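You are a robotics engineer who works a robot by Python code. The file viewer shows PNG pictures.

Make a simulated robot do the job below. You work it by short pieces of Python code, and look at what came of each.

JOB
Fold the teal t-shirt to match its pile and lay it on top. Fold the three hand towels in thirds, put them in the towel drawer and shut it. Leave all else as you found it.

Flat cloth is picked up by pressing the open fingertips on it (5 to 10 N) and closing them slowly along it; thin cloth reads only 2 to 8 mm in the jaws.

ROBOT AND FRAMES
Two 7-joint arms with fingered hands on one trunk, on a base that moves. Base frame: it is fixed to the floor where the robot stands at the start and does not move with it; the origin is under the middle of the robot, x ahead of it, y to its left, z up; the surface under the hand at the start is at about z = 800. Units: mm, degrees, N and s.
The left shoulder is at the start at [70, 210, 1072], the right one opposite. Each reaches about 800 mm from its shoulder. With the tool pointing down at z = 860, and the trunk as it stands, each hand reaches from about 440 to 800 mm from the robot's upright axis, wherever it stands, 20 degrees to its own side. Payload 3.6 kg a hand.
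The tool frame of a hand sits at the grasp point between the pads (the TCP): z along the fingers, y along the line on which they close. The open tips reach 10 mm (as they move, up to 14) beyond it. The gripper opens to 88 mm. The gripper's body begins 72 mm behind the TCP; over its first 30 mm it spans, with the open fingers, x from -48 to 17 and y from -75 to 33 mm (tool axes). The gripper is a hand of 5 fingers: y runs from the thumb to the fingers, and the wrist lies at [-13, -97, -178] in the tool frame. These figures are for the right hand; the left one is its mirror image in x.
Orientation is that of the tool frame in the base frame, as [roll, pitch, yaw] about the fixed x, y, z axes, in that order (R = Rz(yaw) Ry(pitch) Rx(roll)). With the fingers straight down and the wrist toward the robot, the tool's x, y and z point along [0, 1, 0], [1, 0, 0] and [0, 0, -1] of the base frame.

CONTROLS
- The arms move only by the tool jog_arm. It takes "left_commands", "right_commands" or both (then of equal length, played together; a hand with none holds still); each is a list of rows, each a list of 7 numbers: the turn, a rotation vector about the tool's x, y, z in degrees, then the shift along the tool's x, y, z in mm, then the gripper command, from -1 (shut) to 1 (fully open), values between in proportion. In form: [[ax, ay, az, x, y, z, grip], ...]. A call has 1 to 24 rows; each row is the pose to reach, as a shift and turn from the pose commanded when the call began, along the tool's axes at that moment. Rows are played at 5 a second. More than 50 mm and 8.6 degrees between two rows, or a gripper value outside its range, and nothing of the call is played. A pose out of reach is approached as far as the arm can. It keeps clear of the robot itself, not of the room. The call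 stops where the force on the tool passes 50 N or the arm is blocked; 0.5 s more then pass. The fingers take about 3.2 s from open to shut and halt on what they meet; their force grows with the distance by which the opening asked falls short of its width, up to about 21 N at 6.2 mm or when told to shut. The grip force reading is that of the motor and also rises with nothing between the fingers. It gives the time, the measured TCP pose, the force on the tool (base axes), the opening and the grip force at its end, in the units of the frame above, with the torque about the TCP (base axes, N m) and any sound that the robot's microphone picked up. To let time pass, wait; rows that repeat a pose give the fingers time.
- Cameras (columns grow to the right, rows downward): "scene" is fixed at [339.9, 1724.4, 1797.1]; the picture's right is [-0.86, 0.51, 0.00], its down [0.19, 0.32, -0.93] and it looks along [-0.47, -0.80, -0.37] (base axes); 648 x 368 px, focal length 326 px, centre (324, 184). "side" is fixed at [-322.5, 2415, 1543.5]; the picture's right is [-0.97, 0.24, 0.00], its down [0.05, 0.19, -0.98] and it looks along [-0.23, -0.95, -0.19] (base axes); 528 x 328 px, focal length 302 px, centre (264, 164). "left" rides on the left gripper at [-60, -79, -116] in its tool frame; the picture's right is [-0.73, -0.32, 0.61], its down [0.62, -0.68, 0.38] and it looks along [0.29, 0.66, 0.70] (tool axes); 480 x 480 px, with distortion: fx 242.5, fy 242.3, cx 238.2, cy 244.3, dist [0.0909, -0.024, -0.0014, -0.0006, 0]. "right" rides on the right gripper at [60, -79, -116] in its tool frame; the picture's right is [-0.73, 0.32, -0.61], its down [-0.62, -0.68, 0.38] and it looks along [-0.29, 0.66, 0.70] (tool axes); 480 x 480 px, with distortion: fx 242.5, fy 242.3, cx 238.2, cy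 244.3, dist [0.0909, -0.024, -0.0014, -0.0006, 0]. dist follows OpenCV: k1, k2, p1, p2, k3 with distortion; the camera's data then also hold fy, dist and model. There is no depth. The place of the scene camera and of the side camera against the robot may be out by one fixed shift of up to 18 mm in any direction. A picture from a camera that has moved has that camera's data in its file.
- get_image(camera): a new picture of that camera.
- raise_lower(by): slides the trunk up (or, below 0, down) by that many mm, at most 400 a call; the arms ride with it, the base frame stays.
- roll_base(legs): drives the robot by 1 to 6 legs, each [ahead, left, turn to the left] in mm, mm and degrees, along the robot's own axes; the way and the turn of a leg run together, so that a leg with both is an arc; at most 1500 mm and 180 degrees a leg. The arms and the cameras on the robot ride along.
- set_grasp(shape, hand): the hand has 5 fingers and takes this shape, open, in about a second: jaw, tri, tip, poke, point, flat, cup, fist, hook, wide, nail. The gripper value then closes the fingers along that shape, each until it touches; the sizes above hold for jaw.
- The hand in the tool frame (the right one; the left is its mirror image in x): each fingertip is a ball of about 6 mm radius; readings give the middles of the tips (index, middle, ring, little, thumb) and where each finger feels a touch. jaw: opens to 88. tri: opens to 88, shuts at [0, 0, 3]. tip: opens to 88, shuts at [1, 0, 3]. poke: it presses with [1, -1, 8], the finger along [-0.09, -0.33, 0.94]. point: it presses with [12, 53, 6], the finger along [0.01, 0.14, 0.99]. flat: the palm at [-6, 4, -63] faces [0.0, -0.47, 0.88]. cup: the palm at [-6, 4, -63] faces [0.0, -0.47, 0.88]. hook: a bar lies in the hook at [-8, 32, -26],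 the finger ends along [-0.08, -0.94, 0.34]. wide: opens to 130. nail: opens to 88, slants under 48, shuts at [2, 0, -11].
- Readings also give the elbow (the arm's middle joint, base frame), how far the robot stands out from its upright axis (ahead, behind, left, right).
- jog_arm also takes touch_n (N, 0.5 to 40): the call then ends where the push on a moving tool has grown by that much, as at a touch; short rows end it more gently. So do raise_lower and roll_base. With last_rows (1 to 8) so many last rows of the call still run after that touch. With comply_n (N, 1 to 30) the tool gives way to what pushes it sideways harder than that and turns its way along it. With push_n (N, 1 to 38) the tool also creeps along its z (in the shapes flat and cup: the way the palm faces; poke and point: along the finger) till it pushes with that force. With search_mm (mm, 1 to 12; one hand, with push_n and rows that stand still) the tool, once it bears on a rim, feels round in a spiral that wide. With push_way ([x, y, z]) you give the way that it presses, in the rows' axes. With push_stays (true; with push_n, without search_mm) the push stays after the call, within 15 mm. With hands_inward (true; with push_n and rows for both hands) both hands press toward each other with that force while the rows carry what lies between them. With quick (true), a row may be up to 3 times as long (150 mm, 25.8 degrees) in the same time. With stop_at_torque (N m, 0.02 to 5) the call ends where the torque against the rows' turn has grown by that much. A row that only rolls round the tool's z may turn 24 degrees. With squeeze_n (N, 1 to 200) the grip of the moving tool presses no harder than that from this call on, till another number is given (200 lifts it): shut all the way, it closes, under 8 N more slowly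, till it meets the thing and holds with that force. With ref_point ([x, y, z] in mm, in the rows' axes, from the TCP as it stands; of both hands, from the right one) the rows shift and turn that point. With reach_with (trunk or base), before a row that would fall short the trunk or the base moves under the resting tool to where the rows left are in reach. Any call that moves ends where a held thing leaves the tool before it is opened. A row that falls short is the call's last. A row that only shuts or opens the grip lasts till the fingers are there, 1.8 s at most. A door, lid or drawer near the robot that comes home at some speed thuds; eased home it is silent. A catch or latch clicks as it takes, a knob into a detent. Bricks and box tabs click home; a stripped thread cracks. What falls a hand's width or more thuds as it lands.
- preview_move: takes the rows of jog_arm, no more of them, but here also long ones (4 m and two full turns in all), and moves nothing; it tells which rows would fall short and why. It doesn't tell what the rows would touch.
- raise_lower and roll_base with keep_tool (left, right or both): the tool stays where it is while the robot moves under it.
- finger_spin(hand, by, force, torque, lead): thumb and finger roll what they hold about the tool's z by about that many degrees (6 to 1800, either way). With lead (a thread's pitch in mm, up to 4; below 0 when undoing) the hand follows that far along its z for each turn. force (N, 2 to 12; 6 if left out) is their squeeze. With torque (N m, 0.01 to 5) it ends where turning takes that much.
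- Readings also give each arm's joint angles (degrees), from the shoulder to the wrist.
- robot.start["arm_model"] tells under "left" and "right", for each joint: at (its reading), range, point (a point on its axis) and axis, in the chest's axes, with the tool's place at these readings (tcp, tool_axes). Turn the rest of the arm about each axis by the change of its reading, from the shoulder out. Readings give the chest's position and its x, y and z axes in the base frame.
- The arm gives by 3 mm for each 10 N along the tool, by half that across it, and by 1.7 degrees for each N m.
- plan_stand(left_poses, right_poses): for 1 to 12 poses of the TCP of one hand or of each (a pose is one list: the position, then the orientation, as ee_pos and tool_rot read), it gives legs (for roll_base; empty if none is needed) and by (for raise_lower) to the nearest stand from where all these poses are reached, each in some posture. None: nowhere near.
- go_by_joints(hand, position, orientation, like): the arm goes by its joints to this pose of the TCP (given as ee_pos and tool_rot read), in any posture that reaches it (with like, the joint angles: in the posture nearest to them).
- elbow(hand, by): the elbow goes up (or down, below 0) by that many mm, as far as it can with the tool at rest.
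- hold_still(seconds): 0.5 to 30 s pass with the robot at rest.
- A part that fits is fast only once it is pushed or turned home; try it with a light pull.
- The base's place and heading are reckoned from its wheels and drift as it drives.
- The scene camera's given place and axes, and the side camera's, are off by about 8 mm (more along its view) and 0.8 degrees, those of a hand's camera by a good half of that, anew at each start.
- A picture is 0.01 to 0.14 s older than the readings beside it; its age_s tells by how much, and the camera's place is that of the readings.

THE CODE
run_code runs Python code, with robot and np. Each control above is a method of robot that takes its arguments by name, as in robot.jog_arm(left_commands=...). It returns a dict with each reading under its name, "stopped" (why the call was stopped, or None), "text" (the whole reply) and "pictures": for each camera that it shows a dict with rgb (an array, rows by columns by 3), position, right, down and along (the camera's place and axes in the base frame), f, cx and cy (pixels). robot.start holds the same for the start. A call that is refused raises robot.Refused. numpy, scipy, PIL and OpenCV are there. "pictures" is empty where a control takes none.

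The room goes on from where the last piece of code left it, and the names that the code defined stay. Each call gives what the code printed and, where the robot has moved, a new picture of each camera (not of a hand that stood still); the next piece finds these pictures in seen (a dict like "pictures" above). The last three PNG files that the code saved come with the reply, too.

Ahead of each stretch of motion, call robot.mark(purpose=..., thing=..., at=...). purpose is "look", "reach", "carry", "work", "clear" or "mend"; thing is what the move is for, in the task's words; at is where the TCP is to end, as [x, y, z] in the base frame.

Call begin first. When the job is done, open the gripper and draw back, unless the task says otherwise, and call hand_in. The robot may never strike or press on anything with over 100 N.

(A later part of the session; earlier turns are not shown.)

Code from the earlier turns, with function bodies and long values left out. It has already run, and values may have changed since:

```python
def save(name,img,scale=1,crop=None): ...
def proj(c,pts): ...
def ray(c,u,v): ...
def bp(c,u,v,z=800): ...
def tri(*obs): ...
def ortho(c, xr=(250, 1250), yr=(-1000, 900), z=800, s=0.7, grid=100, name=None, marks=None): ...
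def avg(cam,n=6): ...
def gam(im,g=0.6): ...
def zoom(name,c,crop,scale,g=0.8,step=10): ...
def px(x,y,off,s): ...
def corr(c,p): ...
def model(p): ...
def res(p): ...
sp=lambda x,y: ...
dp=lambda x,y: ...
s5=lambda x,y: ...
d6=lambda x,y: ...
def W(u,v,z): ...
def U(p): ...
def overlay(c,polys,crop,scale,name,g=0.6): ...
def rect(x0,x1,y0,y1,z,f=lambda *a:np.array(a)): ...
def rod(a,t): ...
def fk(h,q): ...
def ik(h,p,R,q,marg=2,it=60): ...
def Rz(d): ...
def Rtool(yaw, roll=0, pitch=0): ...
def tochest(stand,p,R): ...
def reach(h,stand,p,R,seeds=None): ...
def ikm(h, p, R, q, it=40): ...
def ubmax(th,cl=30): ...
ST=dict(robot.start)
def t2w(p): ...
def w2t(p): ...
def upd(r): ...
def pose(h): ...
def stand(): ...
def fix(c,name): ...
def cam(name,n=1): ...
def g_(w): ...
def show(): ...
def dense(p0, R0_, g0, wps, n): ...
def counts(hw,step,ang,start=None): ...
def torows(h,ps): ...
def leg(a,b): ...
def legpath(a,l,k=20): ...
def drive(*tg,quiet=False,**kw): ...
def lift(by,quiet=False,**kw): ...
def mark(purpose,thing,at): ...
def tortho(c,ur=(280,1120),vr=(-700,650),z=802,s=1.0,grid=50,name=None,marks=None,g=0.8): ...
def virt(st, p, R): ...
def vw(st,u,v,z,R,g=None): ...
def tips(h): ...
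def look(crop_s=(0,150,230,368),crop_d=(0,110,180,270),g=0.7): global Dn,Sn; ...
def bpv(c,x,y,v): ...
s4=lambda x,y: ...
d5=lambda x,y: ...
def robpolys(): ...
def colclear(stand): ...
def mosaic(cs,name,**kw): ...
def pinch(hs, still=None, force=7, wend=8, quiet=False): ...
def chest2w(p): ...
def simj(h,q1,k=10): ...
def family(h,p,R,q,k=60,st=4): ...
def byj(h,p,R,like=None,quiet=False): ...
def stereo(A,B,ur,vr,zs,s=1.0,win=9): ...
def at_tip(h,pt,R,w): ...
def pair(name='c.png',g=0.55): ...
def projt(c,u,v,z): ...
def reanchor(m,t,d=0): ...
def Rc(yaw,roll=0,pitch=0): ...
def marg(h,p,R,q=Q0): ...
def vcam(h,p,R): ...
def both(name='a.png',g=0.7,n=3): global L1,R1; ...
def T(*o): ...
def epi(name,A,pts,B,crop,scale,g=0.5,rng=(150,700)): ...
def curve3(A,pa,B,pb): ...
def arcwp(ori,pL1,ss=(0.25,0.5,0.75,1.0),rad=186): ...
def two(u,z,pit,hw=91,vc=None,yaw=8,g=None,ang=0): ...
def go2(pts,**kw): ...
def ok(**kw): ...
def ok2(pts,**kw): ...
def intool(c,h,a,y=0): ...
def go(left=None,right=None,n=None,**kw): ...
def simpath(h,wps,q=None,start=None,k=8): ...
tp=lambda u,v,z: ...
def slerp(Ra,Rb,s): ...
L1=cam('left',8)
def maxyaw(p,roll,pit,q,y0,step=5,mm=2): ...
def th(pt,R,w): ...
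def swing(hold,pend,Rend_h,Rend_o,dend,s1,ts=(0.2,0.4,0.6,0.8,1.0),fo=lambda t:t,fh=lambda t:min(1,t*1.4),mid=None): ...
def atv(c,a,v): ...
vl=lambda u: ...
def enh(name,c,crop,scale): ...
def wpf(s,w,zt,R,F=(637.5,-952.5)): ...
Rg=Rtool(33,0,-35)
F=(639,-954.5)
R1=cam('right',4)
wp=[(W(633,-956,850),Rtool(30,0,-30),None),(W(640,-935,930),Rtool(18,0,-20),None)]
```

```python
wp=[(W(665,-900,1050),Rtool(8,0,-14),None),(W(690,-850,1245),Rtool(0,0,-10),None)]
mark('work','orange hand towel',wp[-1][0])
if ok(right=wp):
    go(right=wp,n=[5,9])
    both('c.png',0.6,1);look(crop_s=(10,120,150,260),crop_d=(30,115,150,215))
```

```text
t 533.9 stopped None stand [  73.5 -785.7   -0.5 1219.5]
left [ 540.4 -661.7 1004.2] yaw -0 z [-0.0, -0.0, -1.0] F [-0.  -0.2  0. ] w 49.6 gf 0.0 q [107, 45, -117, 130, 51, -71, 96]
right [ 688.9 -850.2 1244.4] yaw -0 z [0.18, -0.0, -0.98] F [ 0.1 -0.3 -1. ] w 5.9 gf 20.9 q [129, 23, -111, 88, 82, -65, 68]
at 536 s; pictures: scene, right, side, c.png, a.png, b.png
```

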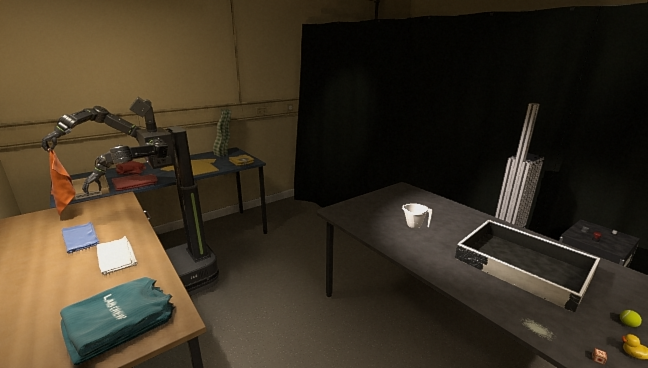

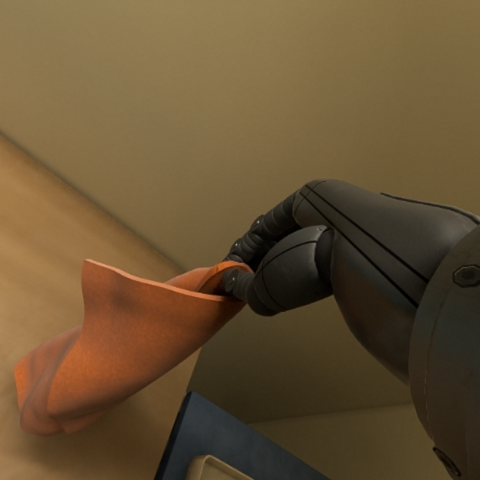

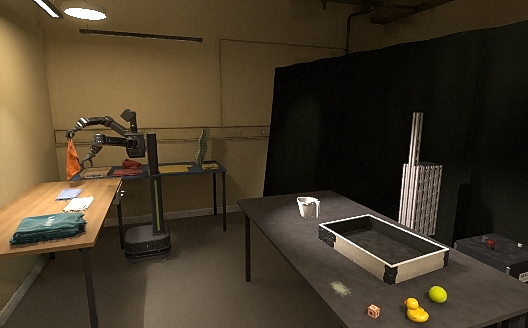

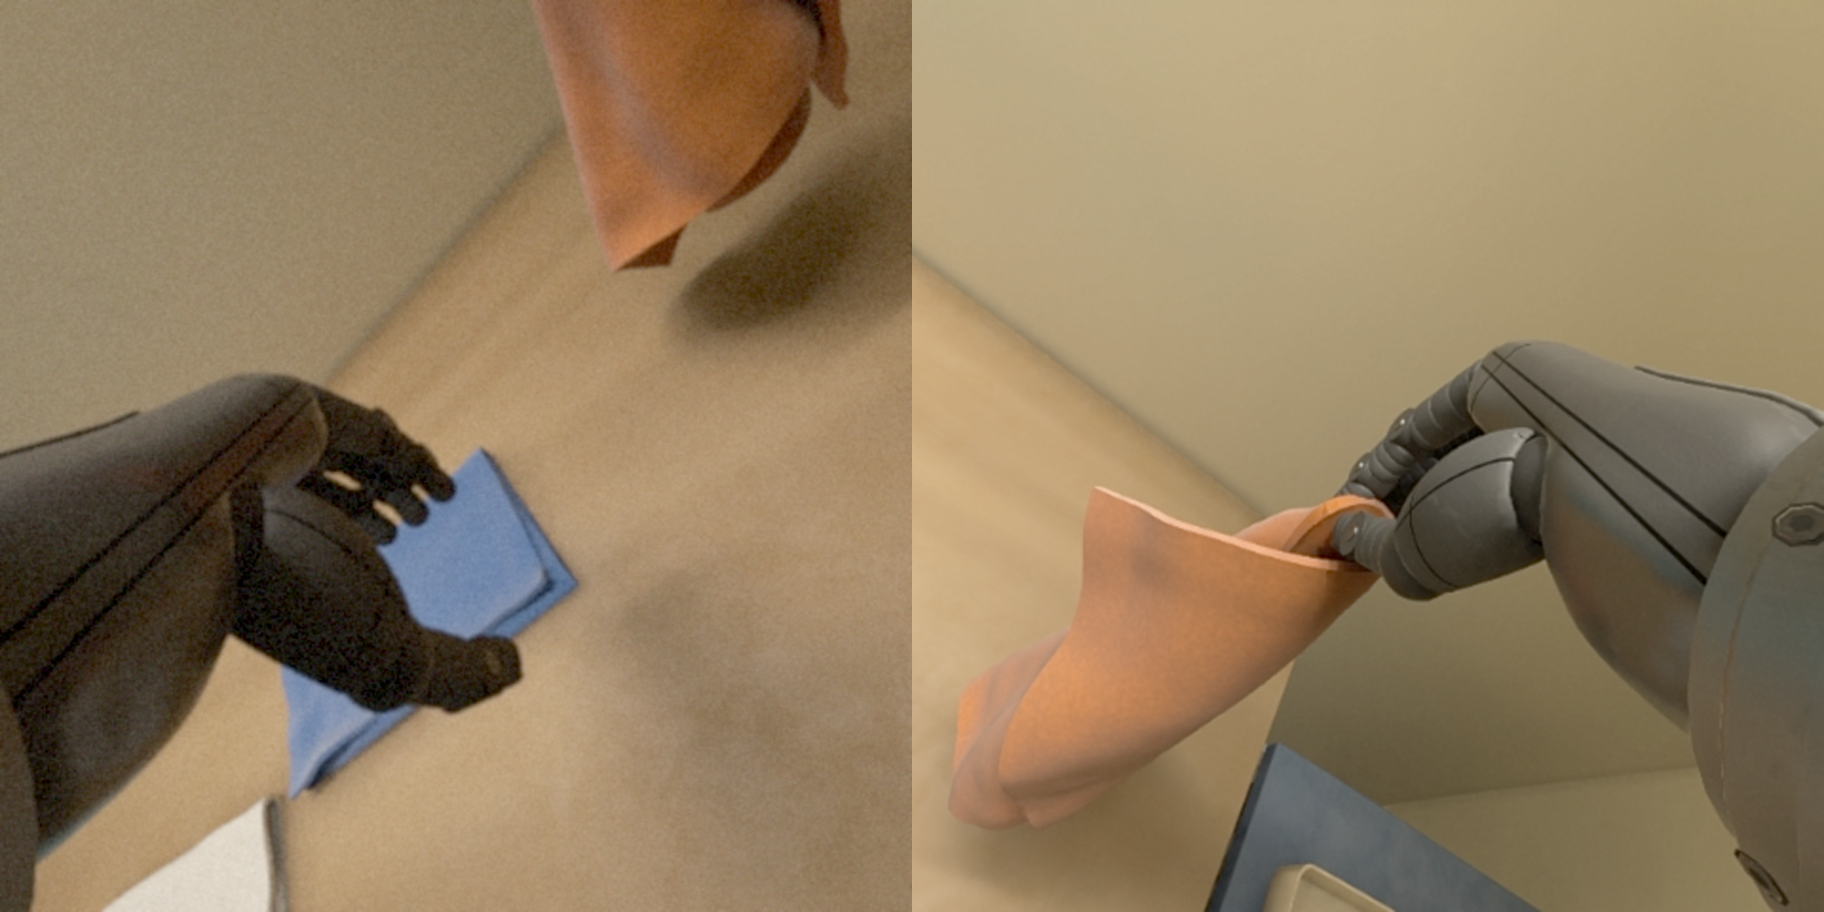

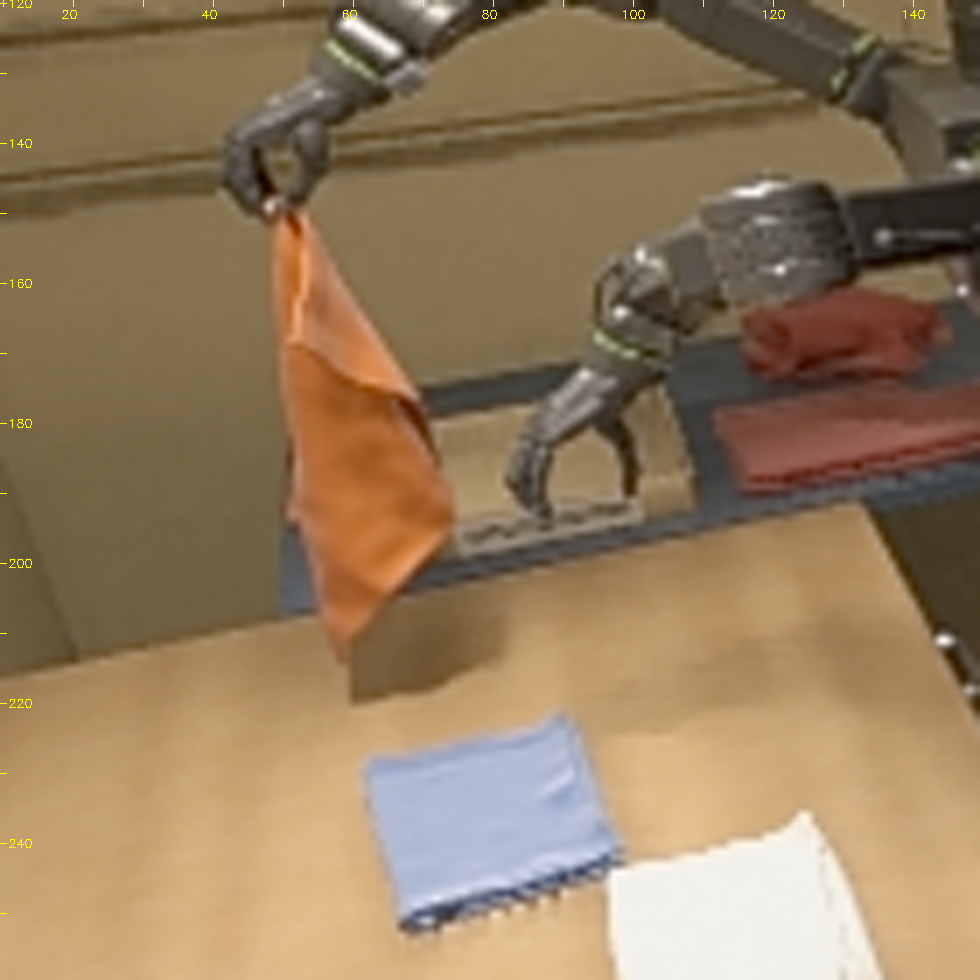

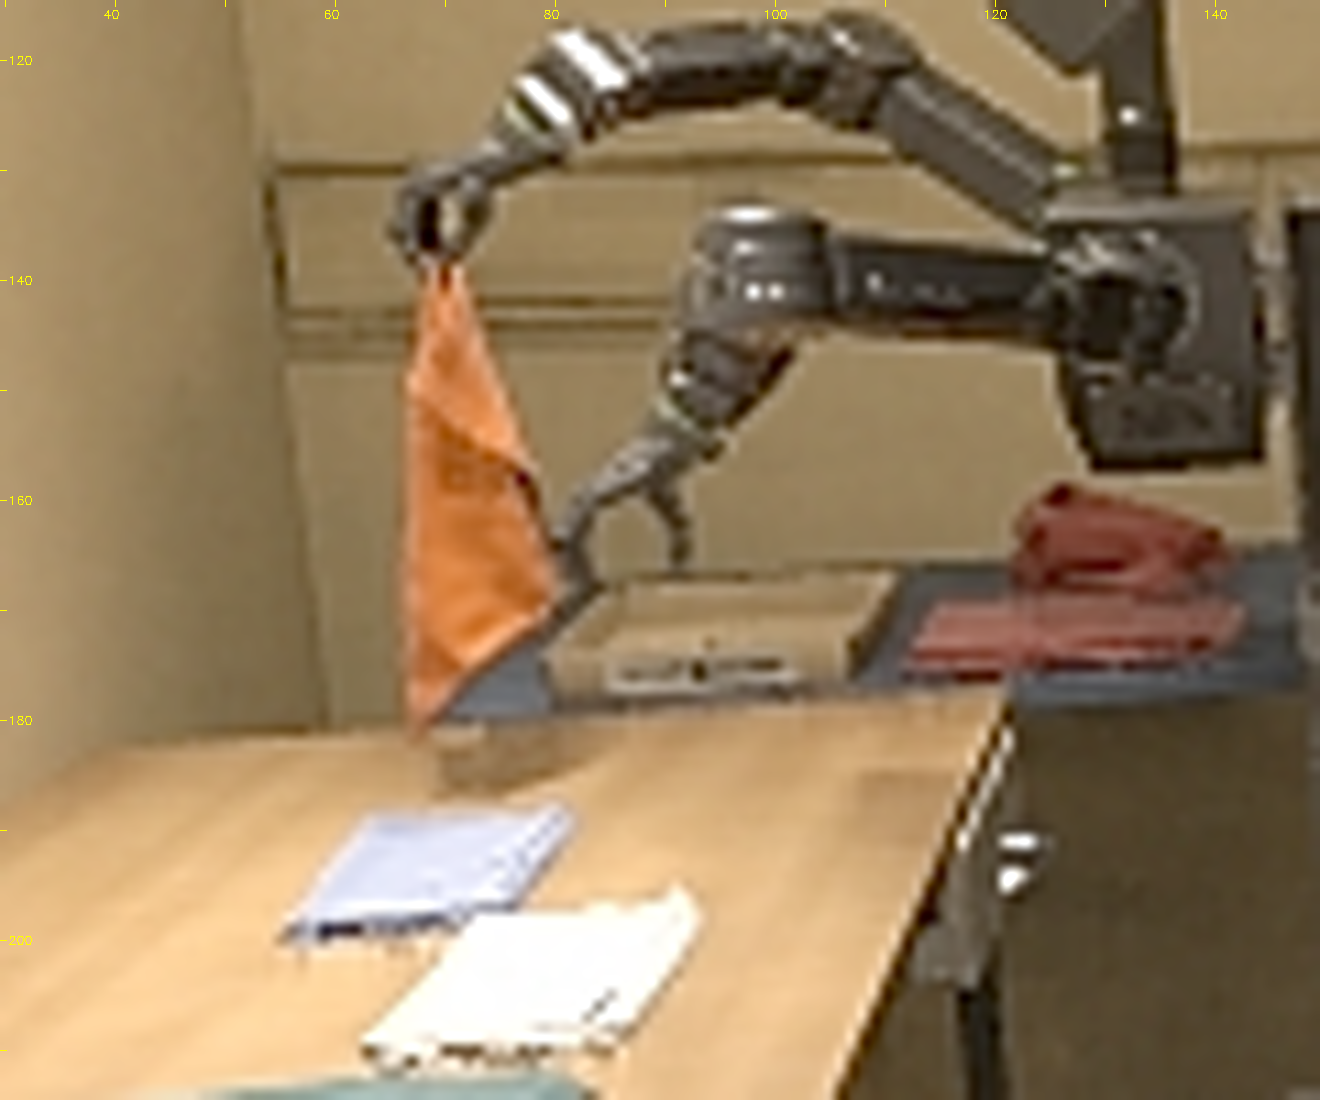

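```python
R1=cam('right',2);Sn=cam('scene',2)
zoom('a.png',R1,(0,230,280,450),5,0.6);zoom('b.png',Sn,(35,140,95,220),14,0.7)
print('C4',T((R1,86,260),(Sn,51.5,168.5)))
for yw,ro in[(-100,76),(-120,76),(-135,70),(-150,70),(-120,55),(-170,70)]:
    print(yw,ro,[marg('left',(x,y,z),Rc(yw,ro,0),np.array(ST['left_joint angles'],float)) for x,y,z in[(560,0,-80)]])
```

```text
C4 (array([ 715.2, -773.8, 1146.7]), array([4.8, 4.8]))
-100 76 [(np.float64(25.010960636805606), array([ 111.7,   37.6, -120.3,  119. ,  -10.8,  -28.5,   35.2]))]
-120 76 [(np.float64(35.540964931862305), array([ 88.4,  46.1, -92.6, 108.5, -59. ,   9.7,  64.7]))]
-135 70 [(np.float64(47.5472847348328), array([ 90.9,  42.5, -92.7,  95.3, -25.9,  33.5,  33.8]))]
-150 70 [(np.float64(26.473772872583062), array([  98.1,   35.3, -104.5,   80.1,   -5.3,   54.5,   13.4]))]
-120 55 [(np.float64(34.314566177681485), array([ 111.3,   38.2, -112.7,  100.8,  -35.6,   21. ,   68.5]))]
-170 70 [(np.float64(-10.37270248792672), array([  98.8,   24.1, -110.1,   60. ,    0.4,   80.5,    4. ]))]
at 537 s; pictures: a.png, b.png
```

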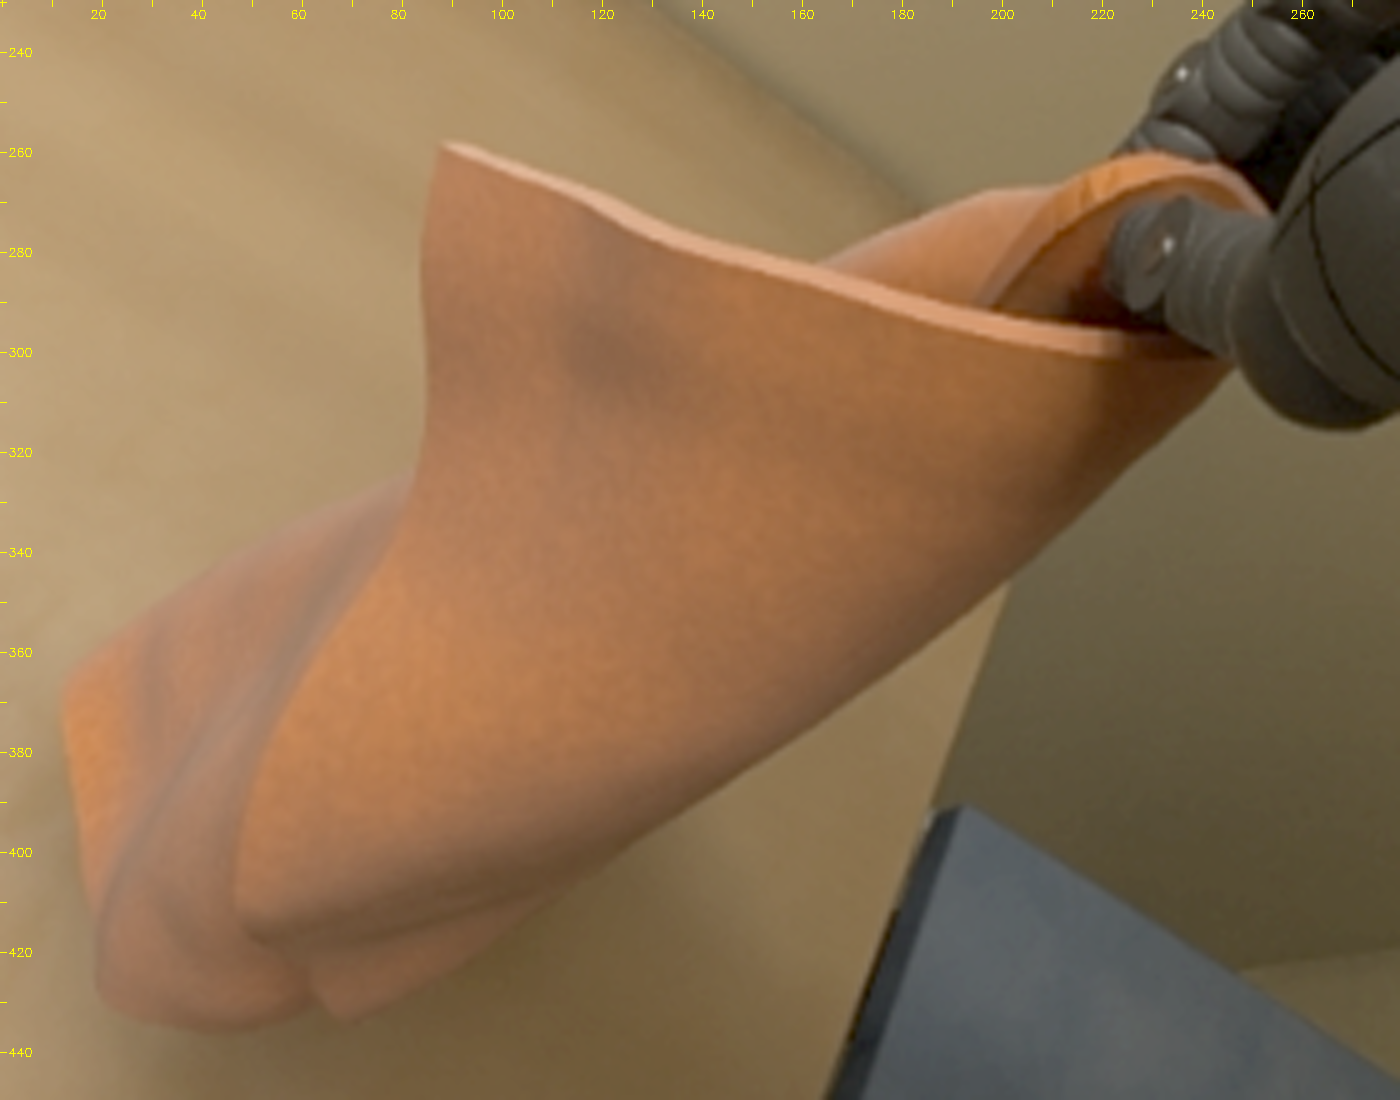

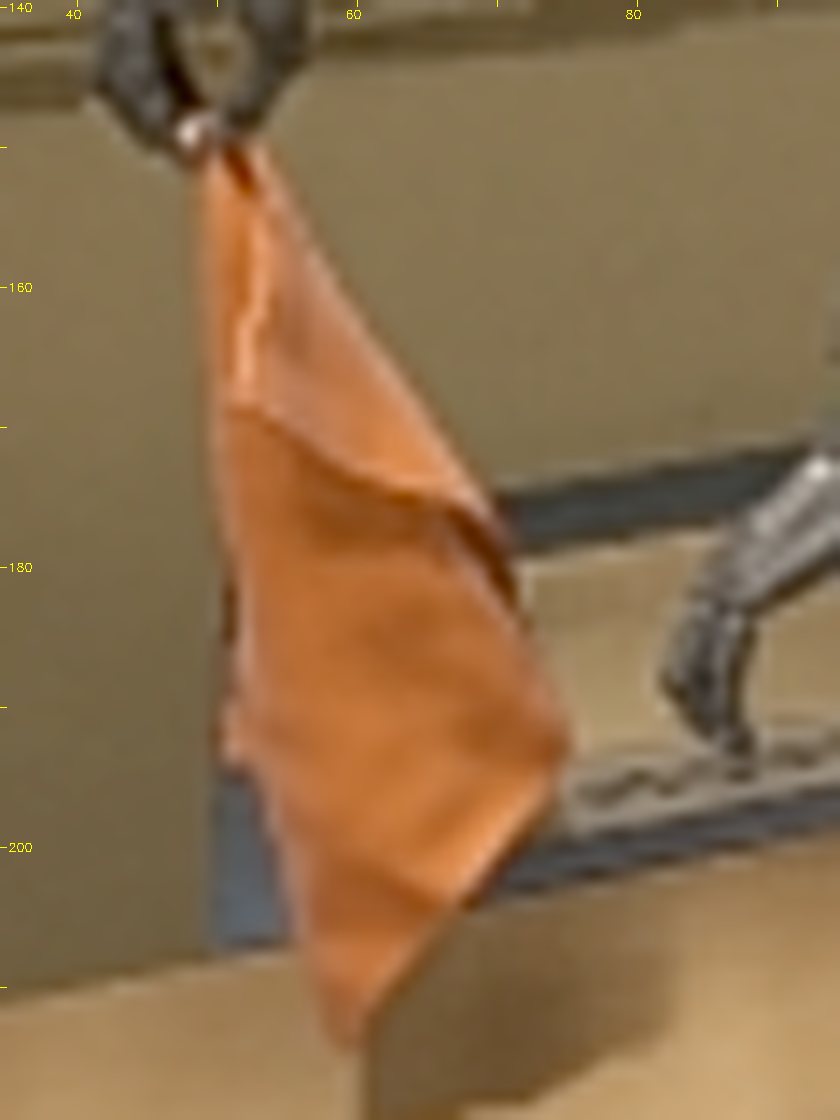

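```python
print('short');curve3(R1,[(84,280),(85,305),(82,330),(68,352),(55,375),(48,400)],Sn,[(51.5,168.5),(55,170),(58,172.5),(62,174.5),(66,175.5),(69,177)])
print('long');curve3(R1,[(110,266),(135,277),(170,287),(205,297)],Sn,[(51.5,168.5),(52,164),(53,160),(53.2,155),(53,151)])
for a in[(88,259),(84,280),(85,305),(82,330),(68,352)]:print(a,[U(bp(R1,*a,z)).round()[:2].tolist() for z in(1150,1130,1110)])
```

```text
short
(84, 280) [ 56. 171.] [ 704. -782. 1130.] 0.1
(85, 305) [ 58. 173.] [ 696. -796. 1111.] 0.1
(82, 330) [ 61. 174.] [ 685. -807. 1095.] 0.1
(68, 352) [ 65. 175.] [ 670. -811. 1084.] 0.1
(55, 375) [ 68. 177.] [ 656. -815. 1071.] 0.1
(48, 400) [ 69. 177.] [ 648. -823. 1064.] 5.8
long
(110, 266) [ 52. 168.] [ 720. -790. 1144.] 1.2
(135, 277) [ 52. 167.] [ 719. -811. 1150.] 0.0
(170, 287) [ 53. 160.] [ 704. -833. 1186.] 0.0
(205, 297) [ 53. 155.] [ 698. -854. 1208.] 0.0
(88, 259) [[709.0, -775.0], [722.0, -773.0], [734.0, -771.0]]
(84, 280) [[693.0, -783.0], [704.0, -782.0], [715.0, -781.0]]
(85, 305) [[678.0, -795.0], [687.0, -795.0], [697.0, -796.0]]
(82, 330) [[663.0, -804.0], [671.0, -806.0], [679.0, -807.0]]
(68, 352) [[649.0, -806.0], [655.0, -808.0], [662.0, -809.0]]
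at 537 s; pictures: none, as the robot has not moved
```

```python
Rl=Rtool(-126,98,0);Rr=Rtool(70,0,-10)
pl=W(651,-802,1145)-Rl[:,2]*75
Lw=[(W(545,-690,1075),slerp(pose('left')[1],Rl,0.5),g_(50)),(pl,Rl,g_(54))]
Rw=[(W(702,-850,1245),Rtool(35,0,-10),None),(W(715,-850,1245),Rr,None)]
simpath('left',Lw);simpath('right',Rw);print(U(pl).round(),ok(left=Lw,right=Rw))
```

```text
0 [ 112.   45. -135.  143.  -10.  -70.   82.] err 3 m 1
0 [ 117.   30. -100.   77.  102.  -53.   15.] err 0 m 28
1 [106.  19. -83.  45. 124. -74. -42.] err 0 m 7
left hand would fall short: row 8, 9, 10 (row 8: joint 4 at its end (1 is at the shoulder); short by 5.0 mm and 4.0 degrees; another posture of the arm reaches the last pose; with reach_with the robot looks for a place from which the rows are in reach)
[ 591. -758. 1135.] False
at 537 s; pictures: scene, side
```

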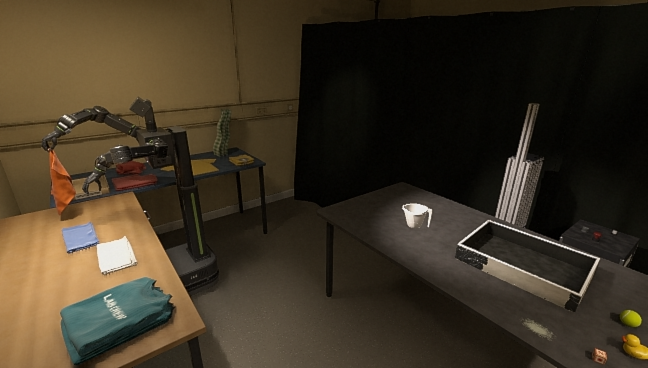

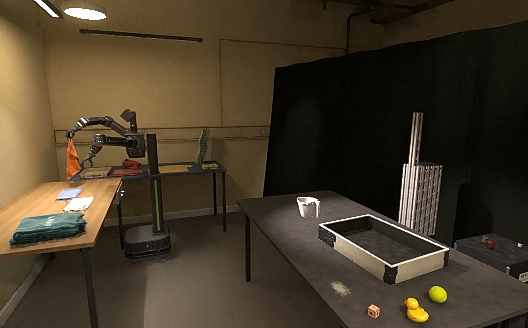

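```python
Rr=Rtool(70,0,-14);Rw=[(W(702,-850,1245),Rtool(35,0,-12),None),(W(715,-850,1245),Rr,None)]
for mid in[(W(575,-680,1075),Rtool(-75,35,0)),(W(590,-680,1080),Rtool(-70,45,0)),(W(575,-690,1075),Rtool(-85,30,0))]:
    Lw=[(*mid,g_(50)),(pl,Rl,g_(54))]
    simpath('left',Lw);r=ok(left=Lw,right=Rw);print(r)
    if r:break
```

```text
0 [ 127.   46. -131.  127.   54.  -31.   18.] err 0 m 16
1 [ 46.  49. -53. 114. -37.  20.  10.] err 0 m 30
True
at 537 s; pictures: scene, side
```

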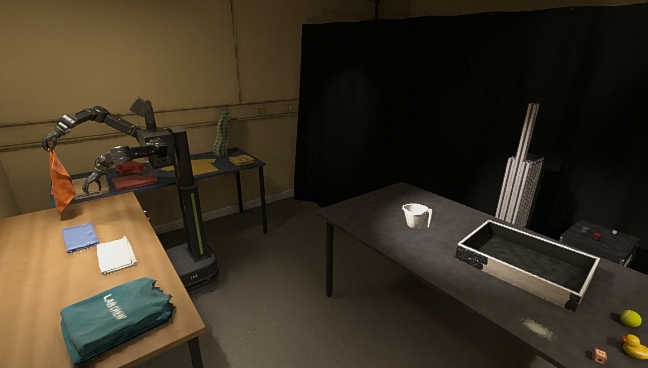

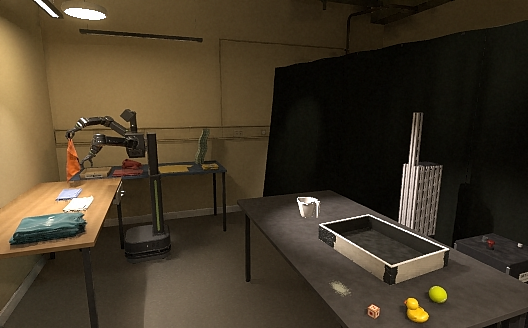

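```python
mark('reach','orange hand towel',pl)
go(left=Lw,right=Rw,n=[12,12])
both('c.png',0.6,1);look(crop_s=(10,120,150,260),crop_d=(30,115,150,215))
```

```text
t 542.5 stopped None stand [  73.5 -785.7   -0.5 1218.8]
left [ 590.4 -758.8 1134.1] yaw -126 z [0.8, -0.59, 0.14] F [1.9 1.9 1. ] w 53.1 gf 0.1 q [49, 52, -59, 116, -26, 17, 0]
right [ 714.5 -849.8 1245.3] yaw 70 z [0.08, 0.23, -0.97] F [-0.3  0.  -0.2] w 4.4 gf 21.5 q [104, 24, -80, 53, 123, -70, -40]
at 544 s; pictures: scene, right, left, side, c.png, a.png, b.png
```

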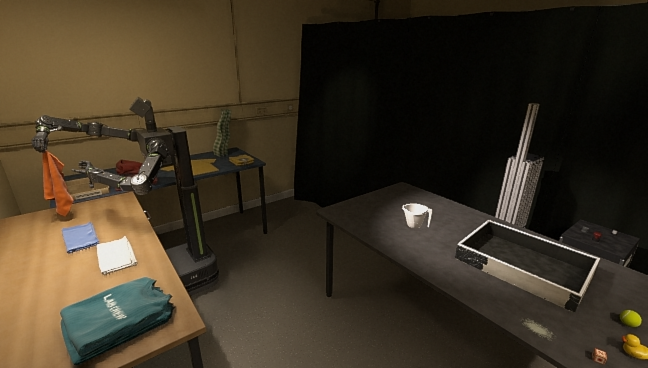

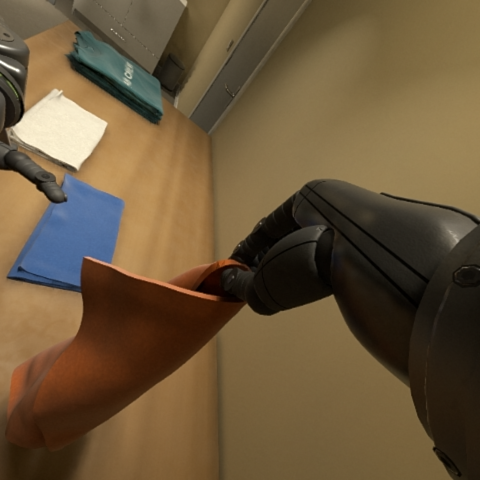

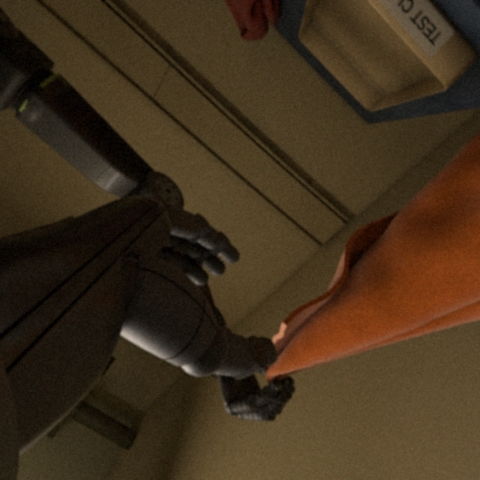

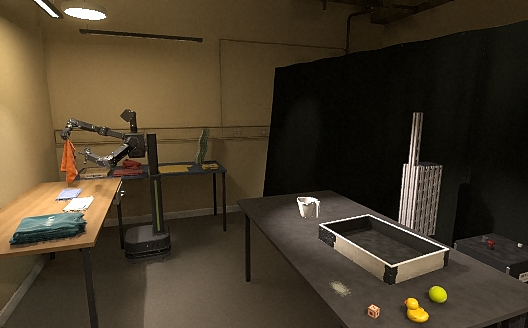

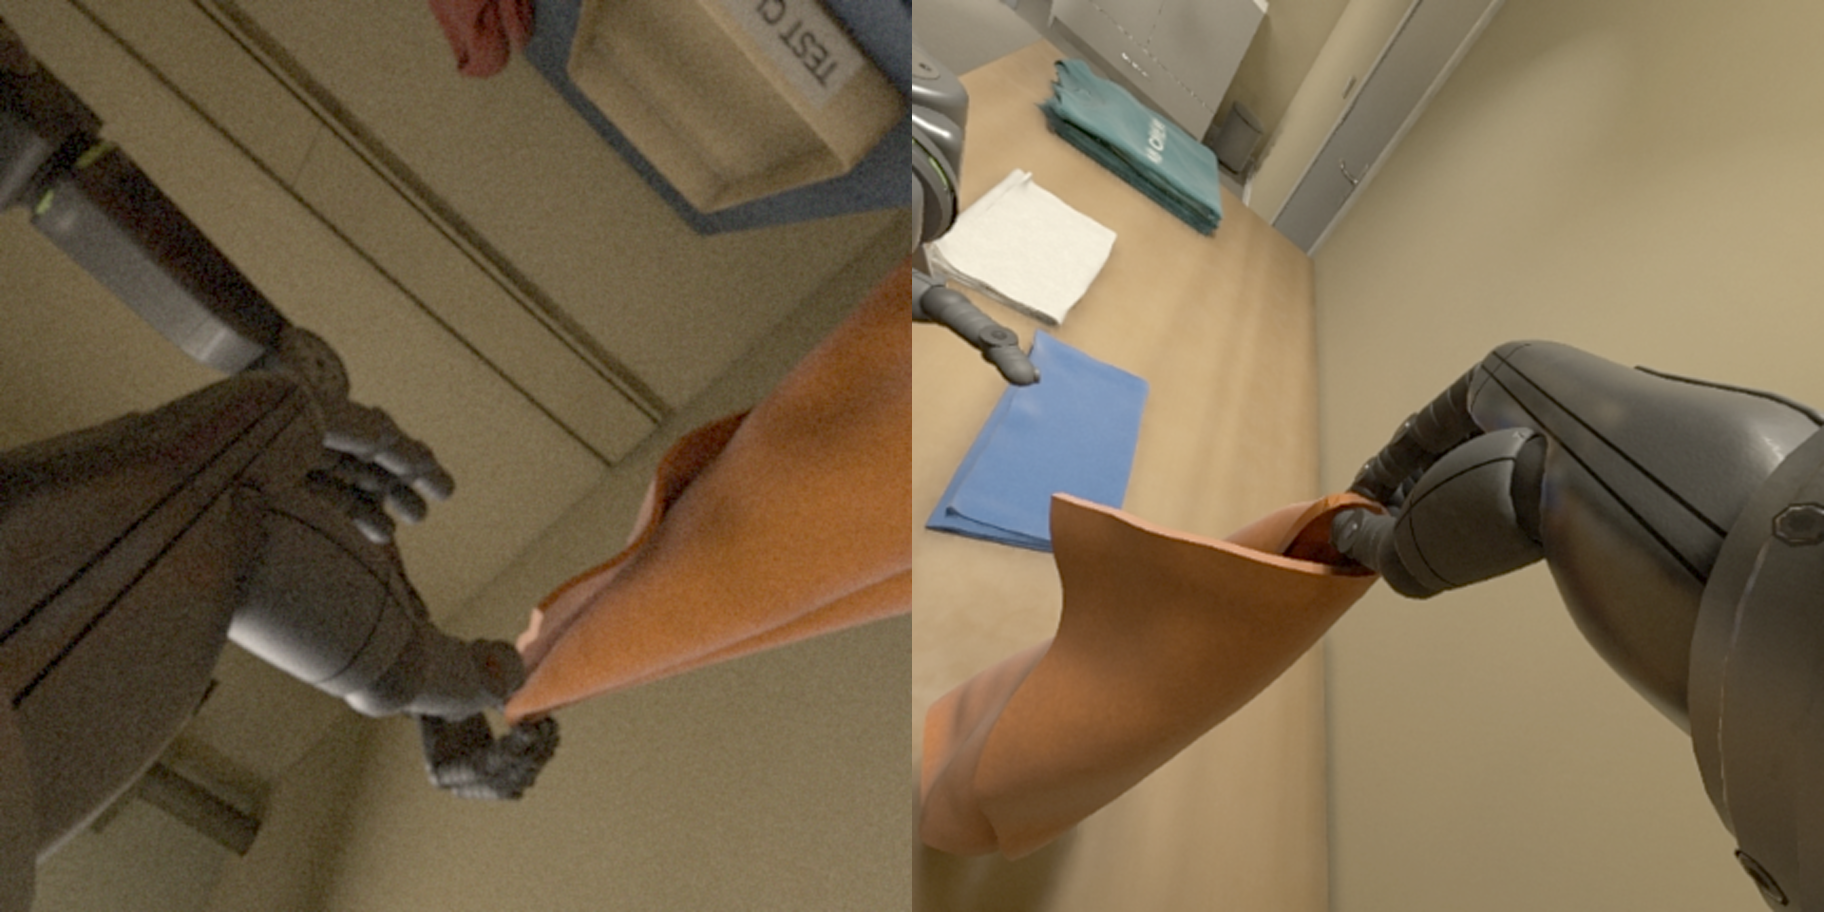

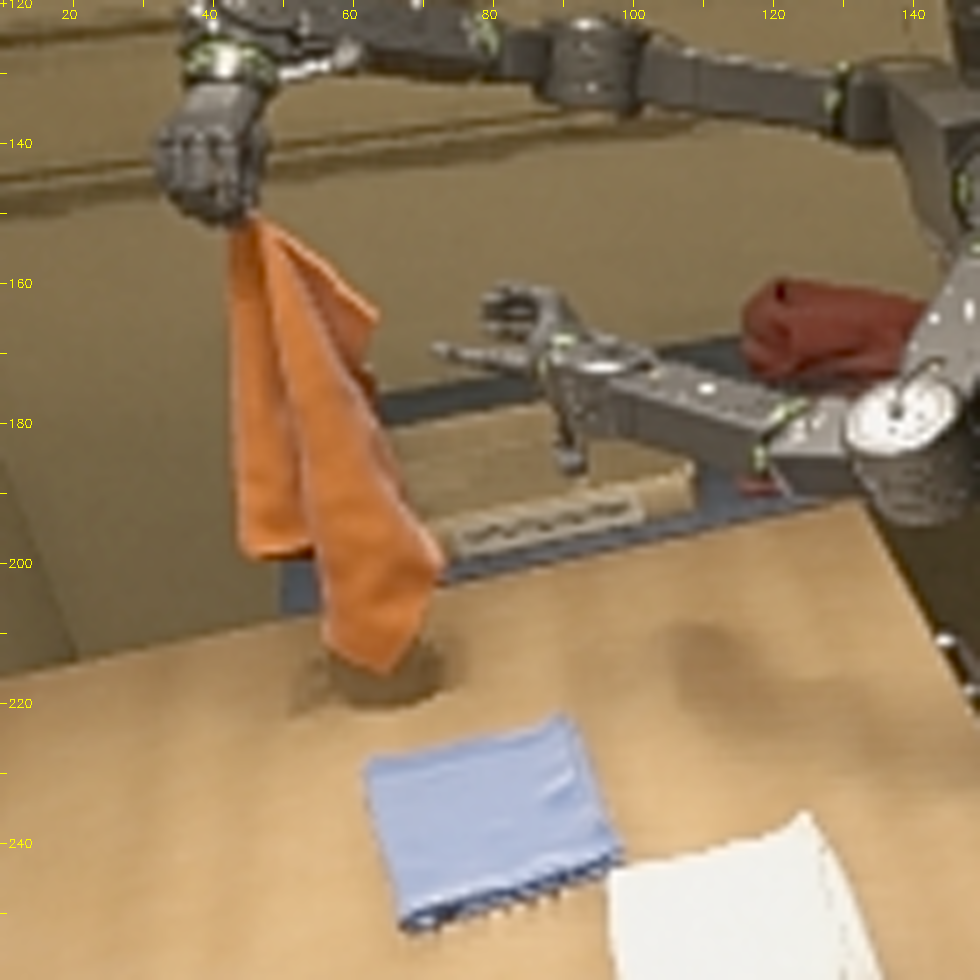

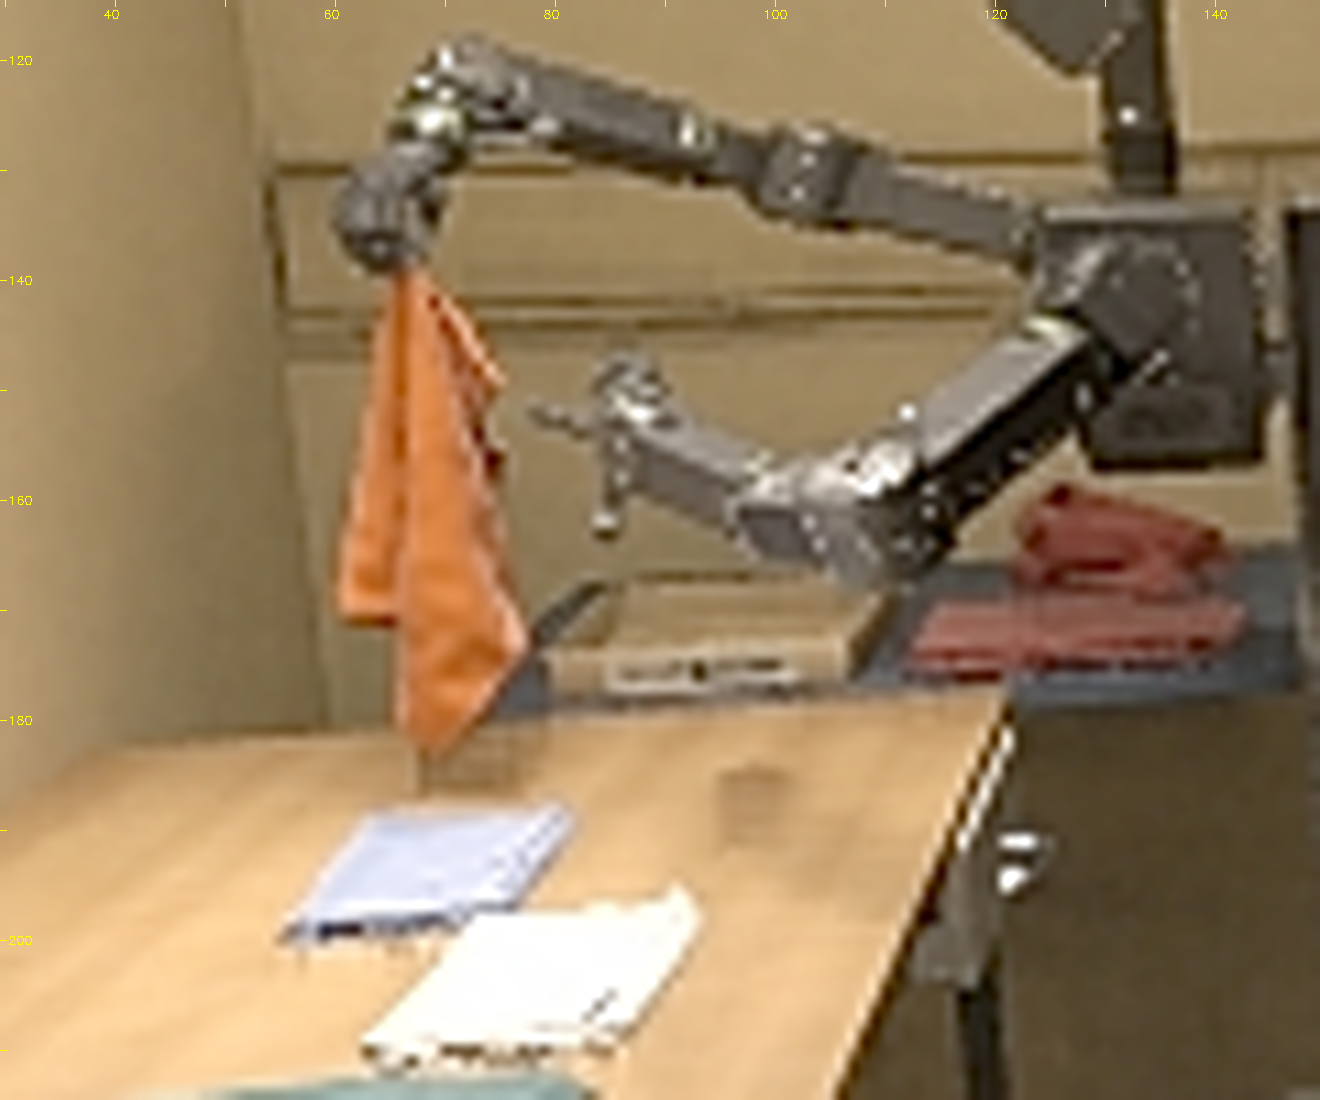

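```python
both('c.png',0.6,2);Sn=cam('scene',1)
zoom('a.png',L1,(250,190,430,390),6,0.55);zoom('b.png',R1,(0,230,280,460),5,0.6)
```

```text
at 544 s; pictures: c.png, a.png, b.png
```

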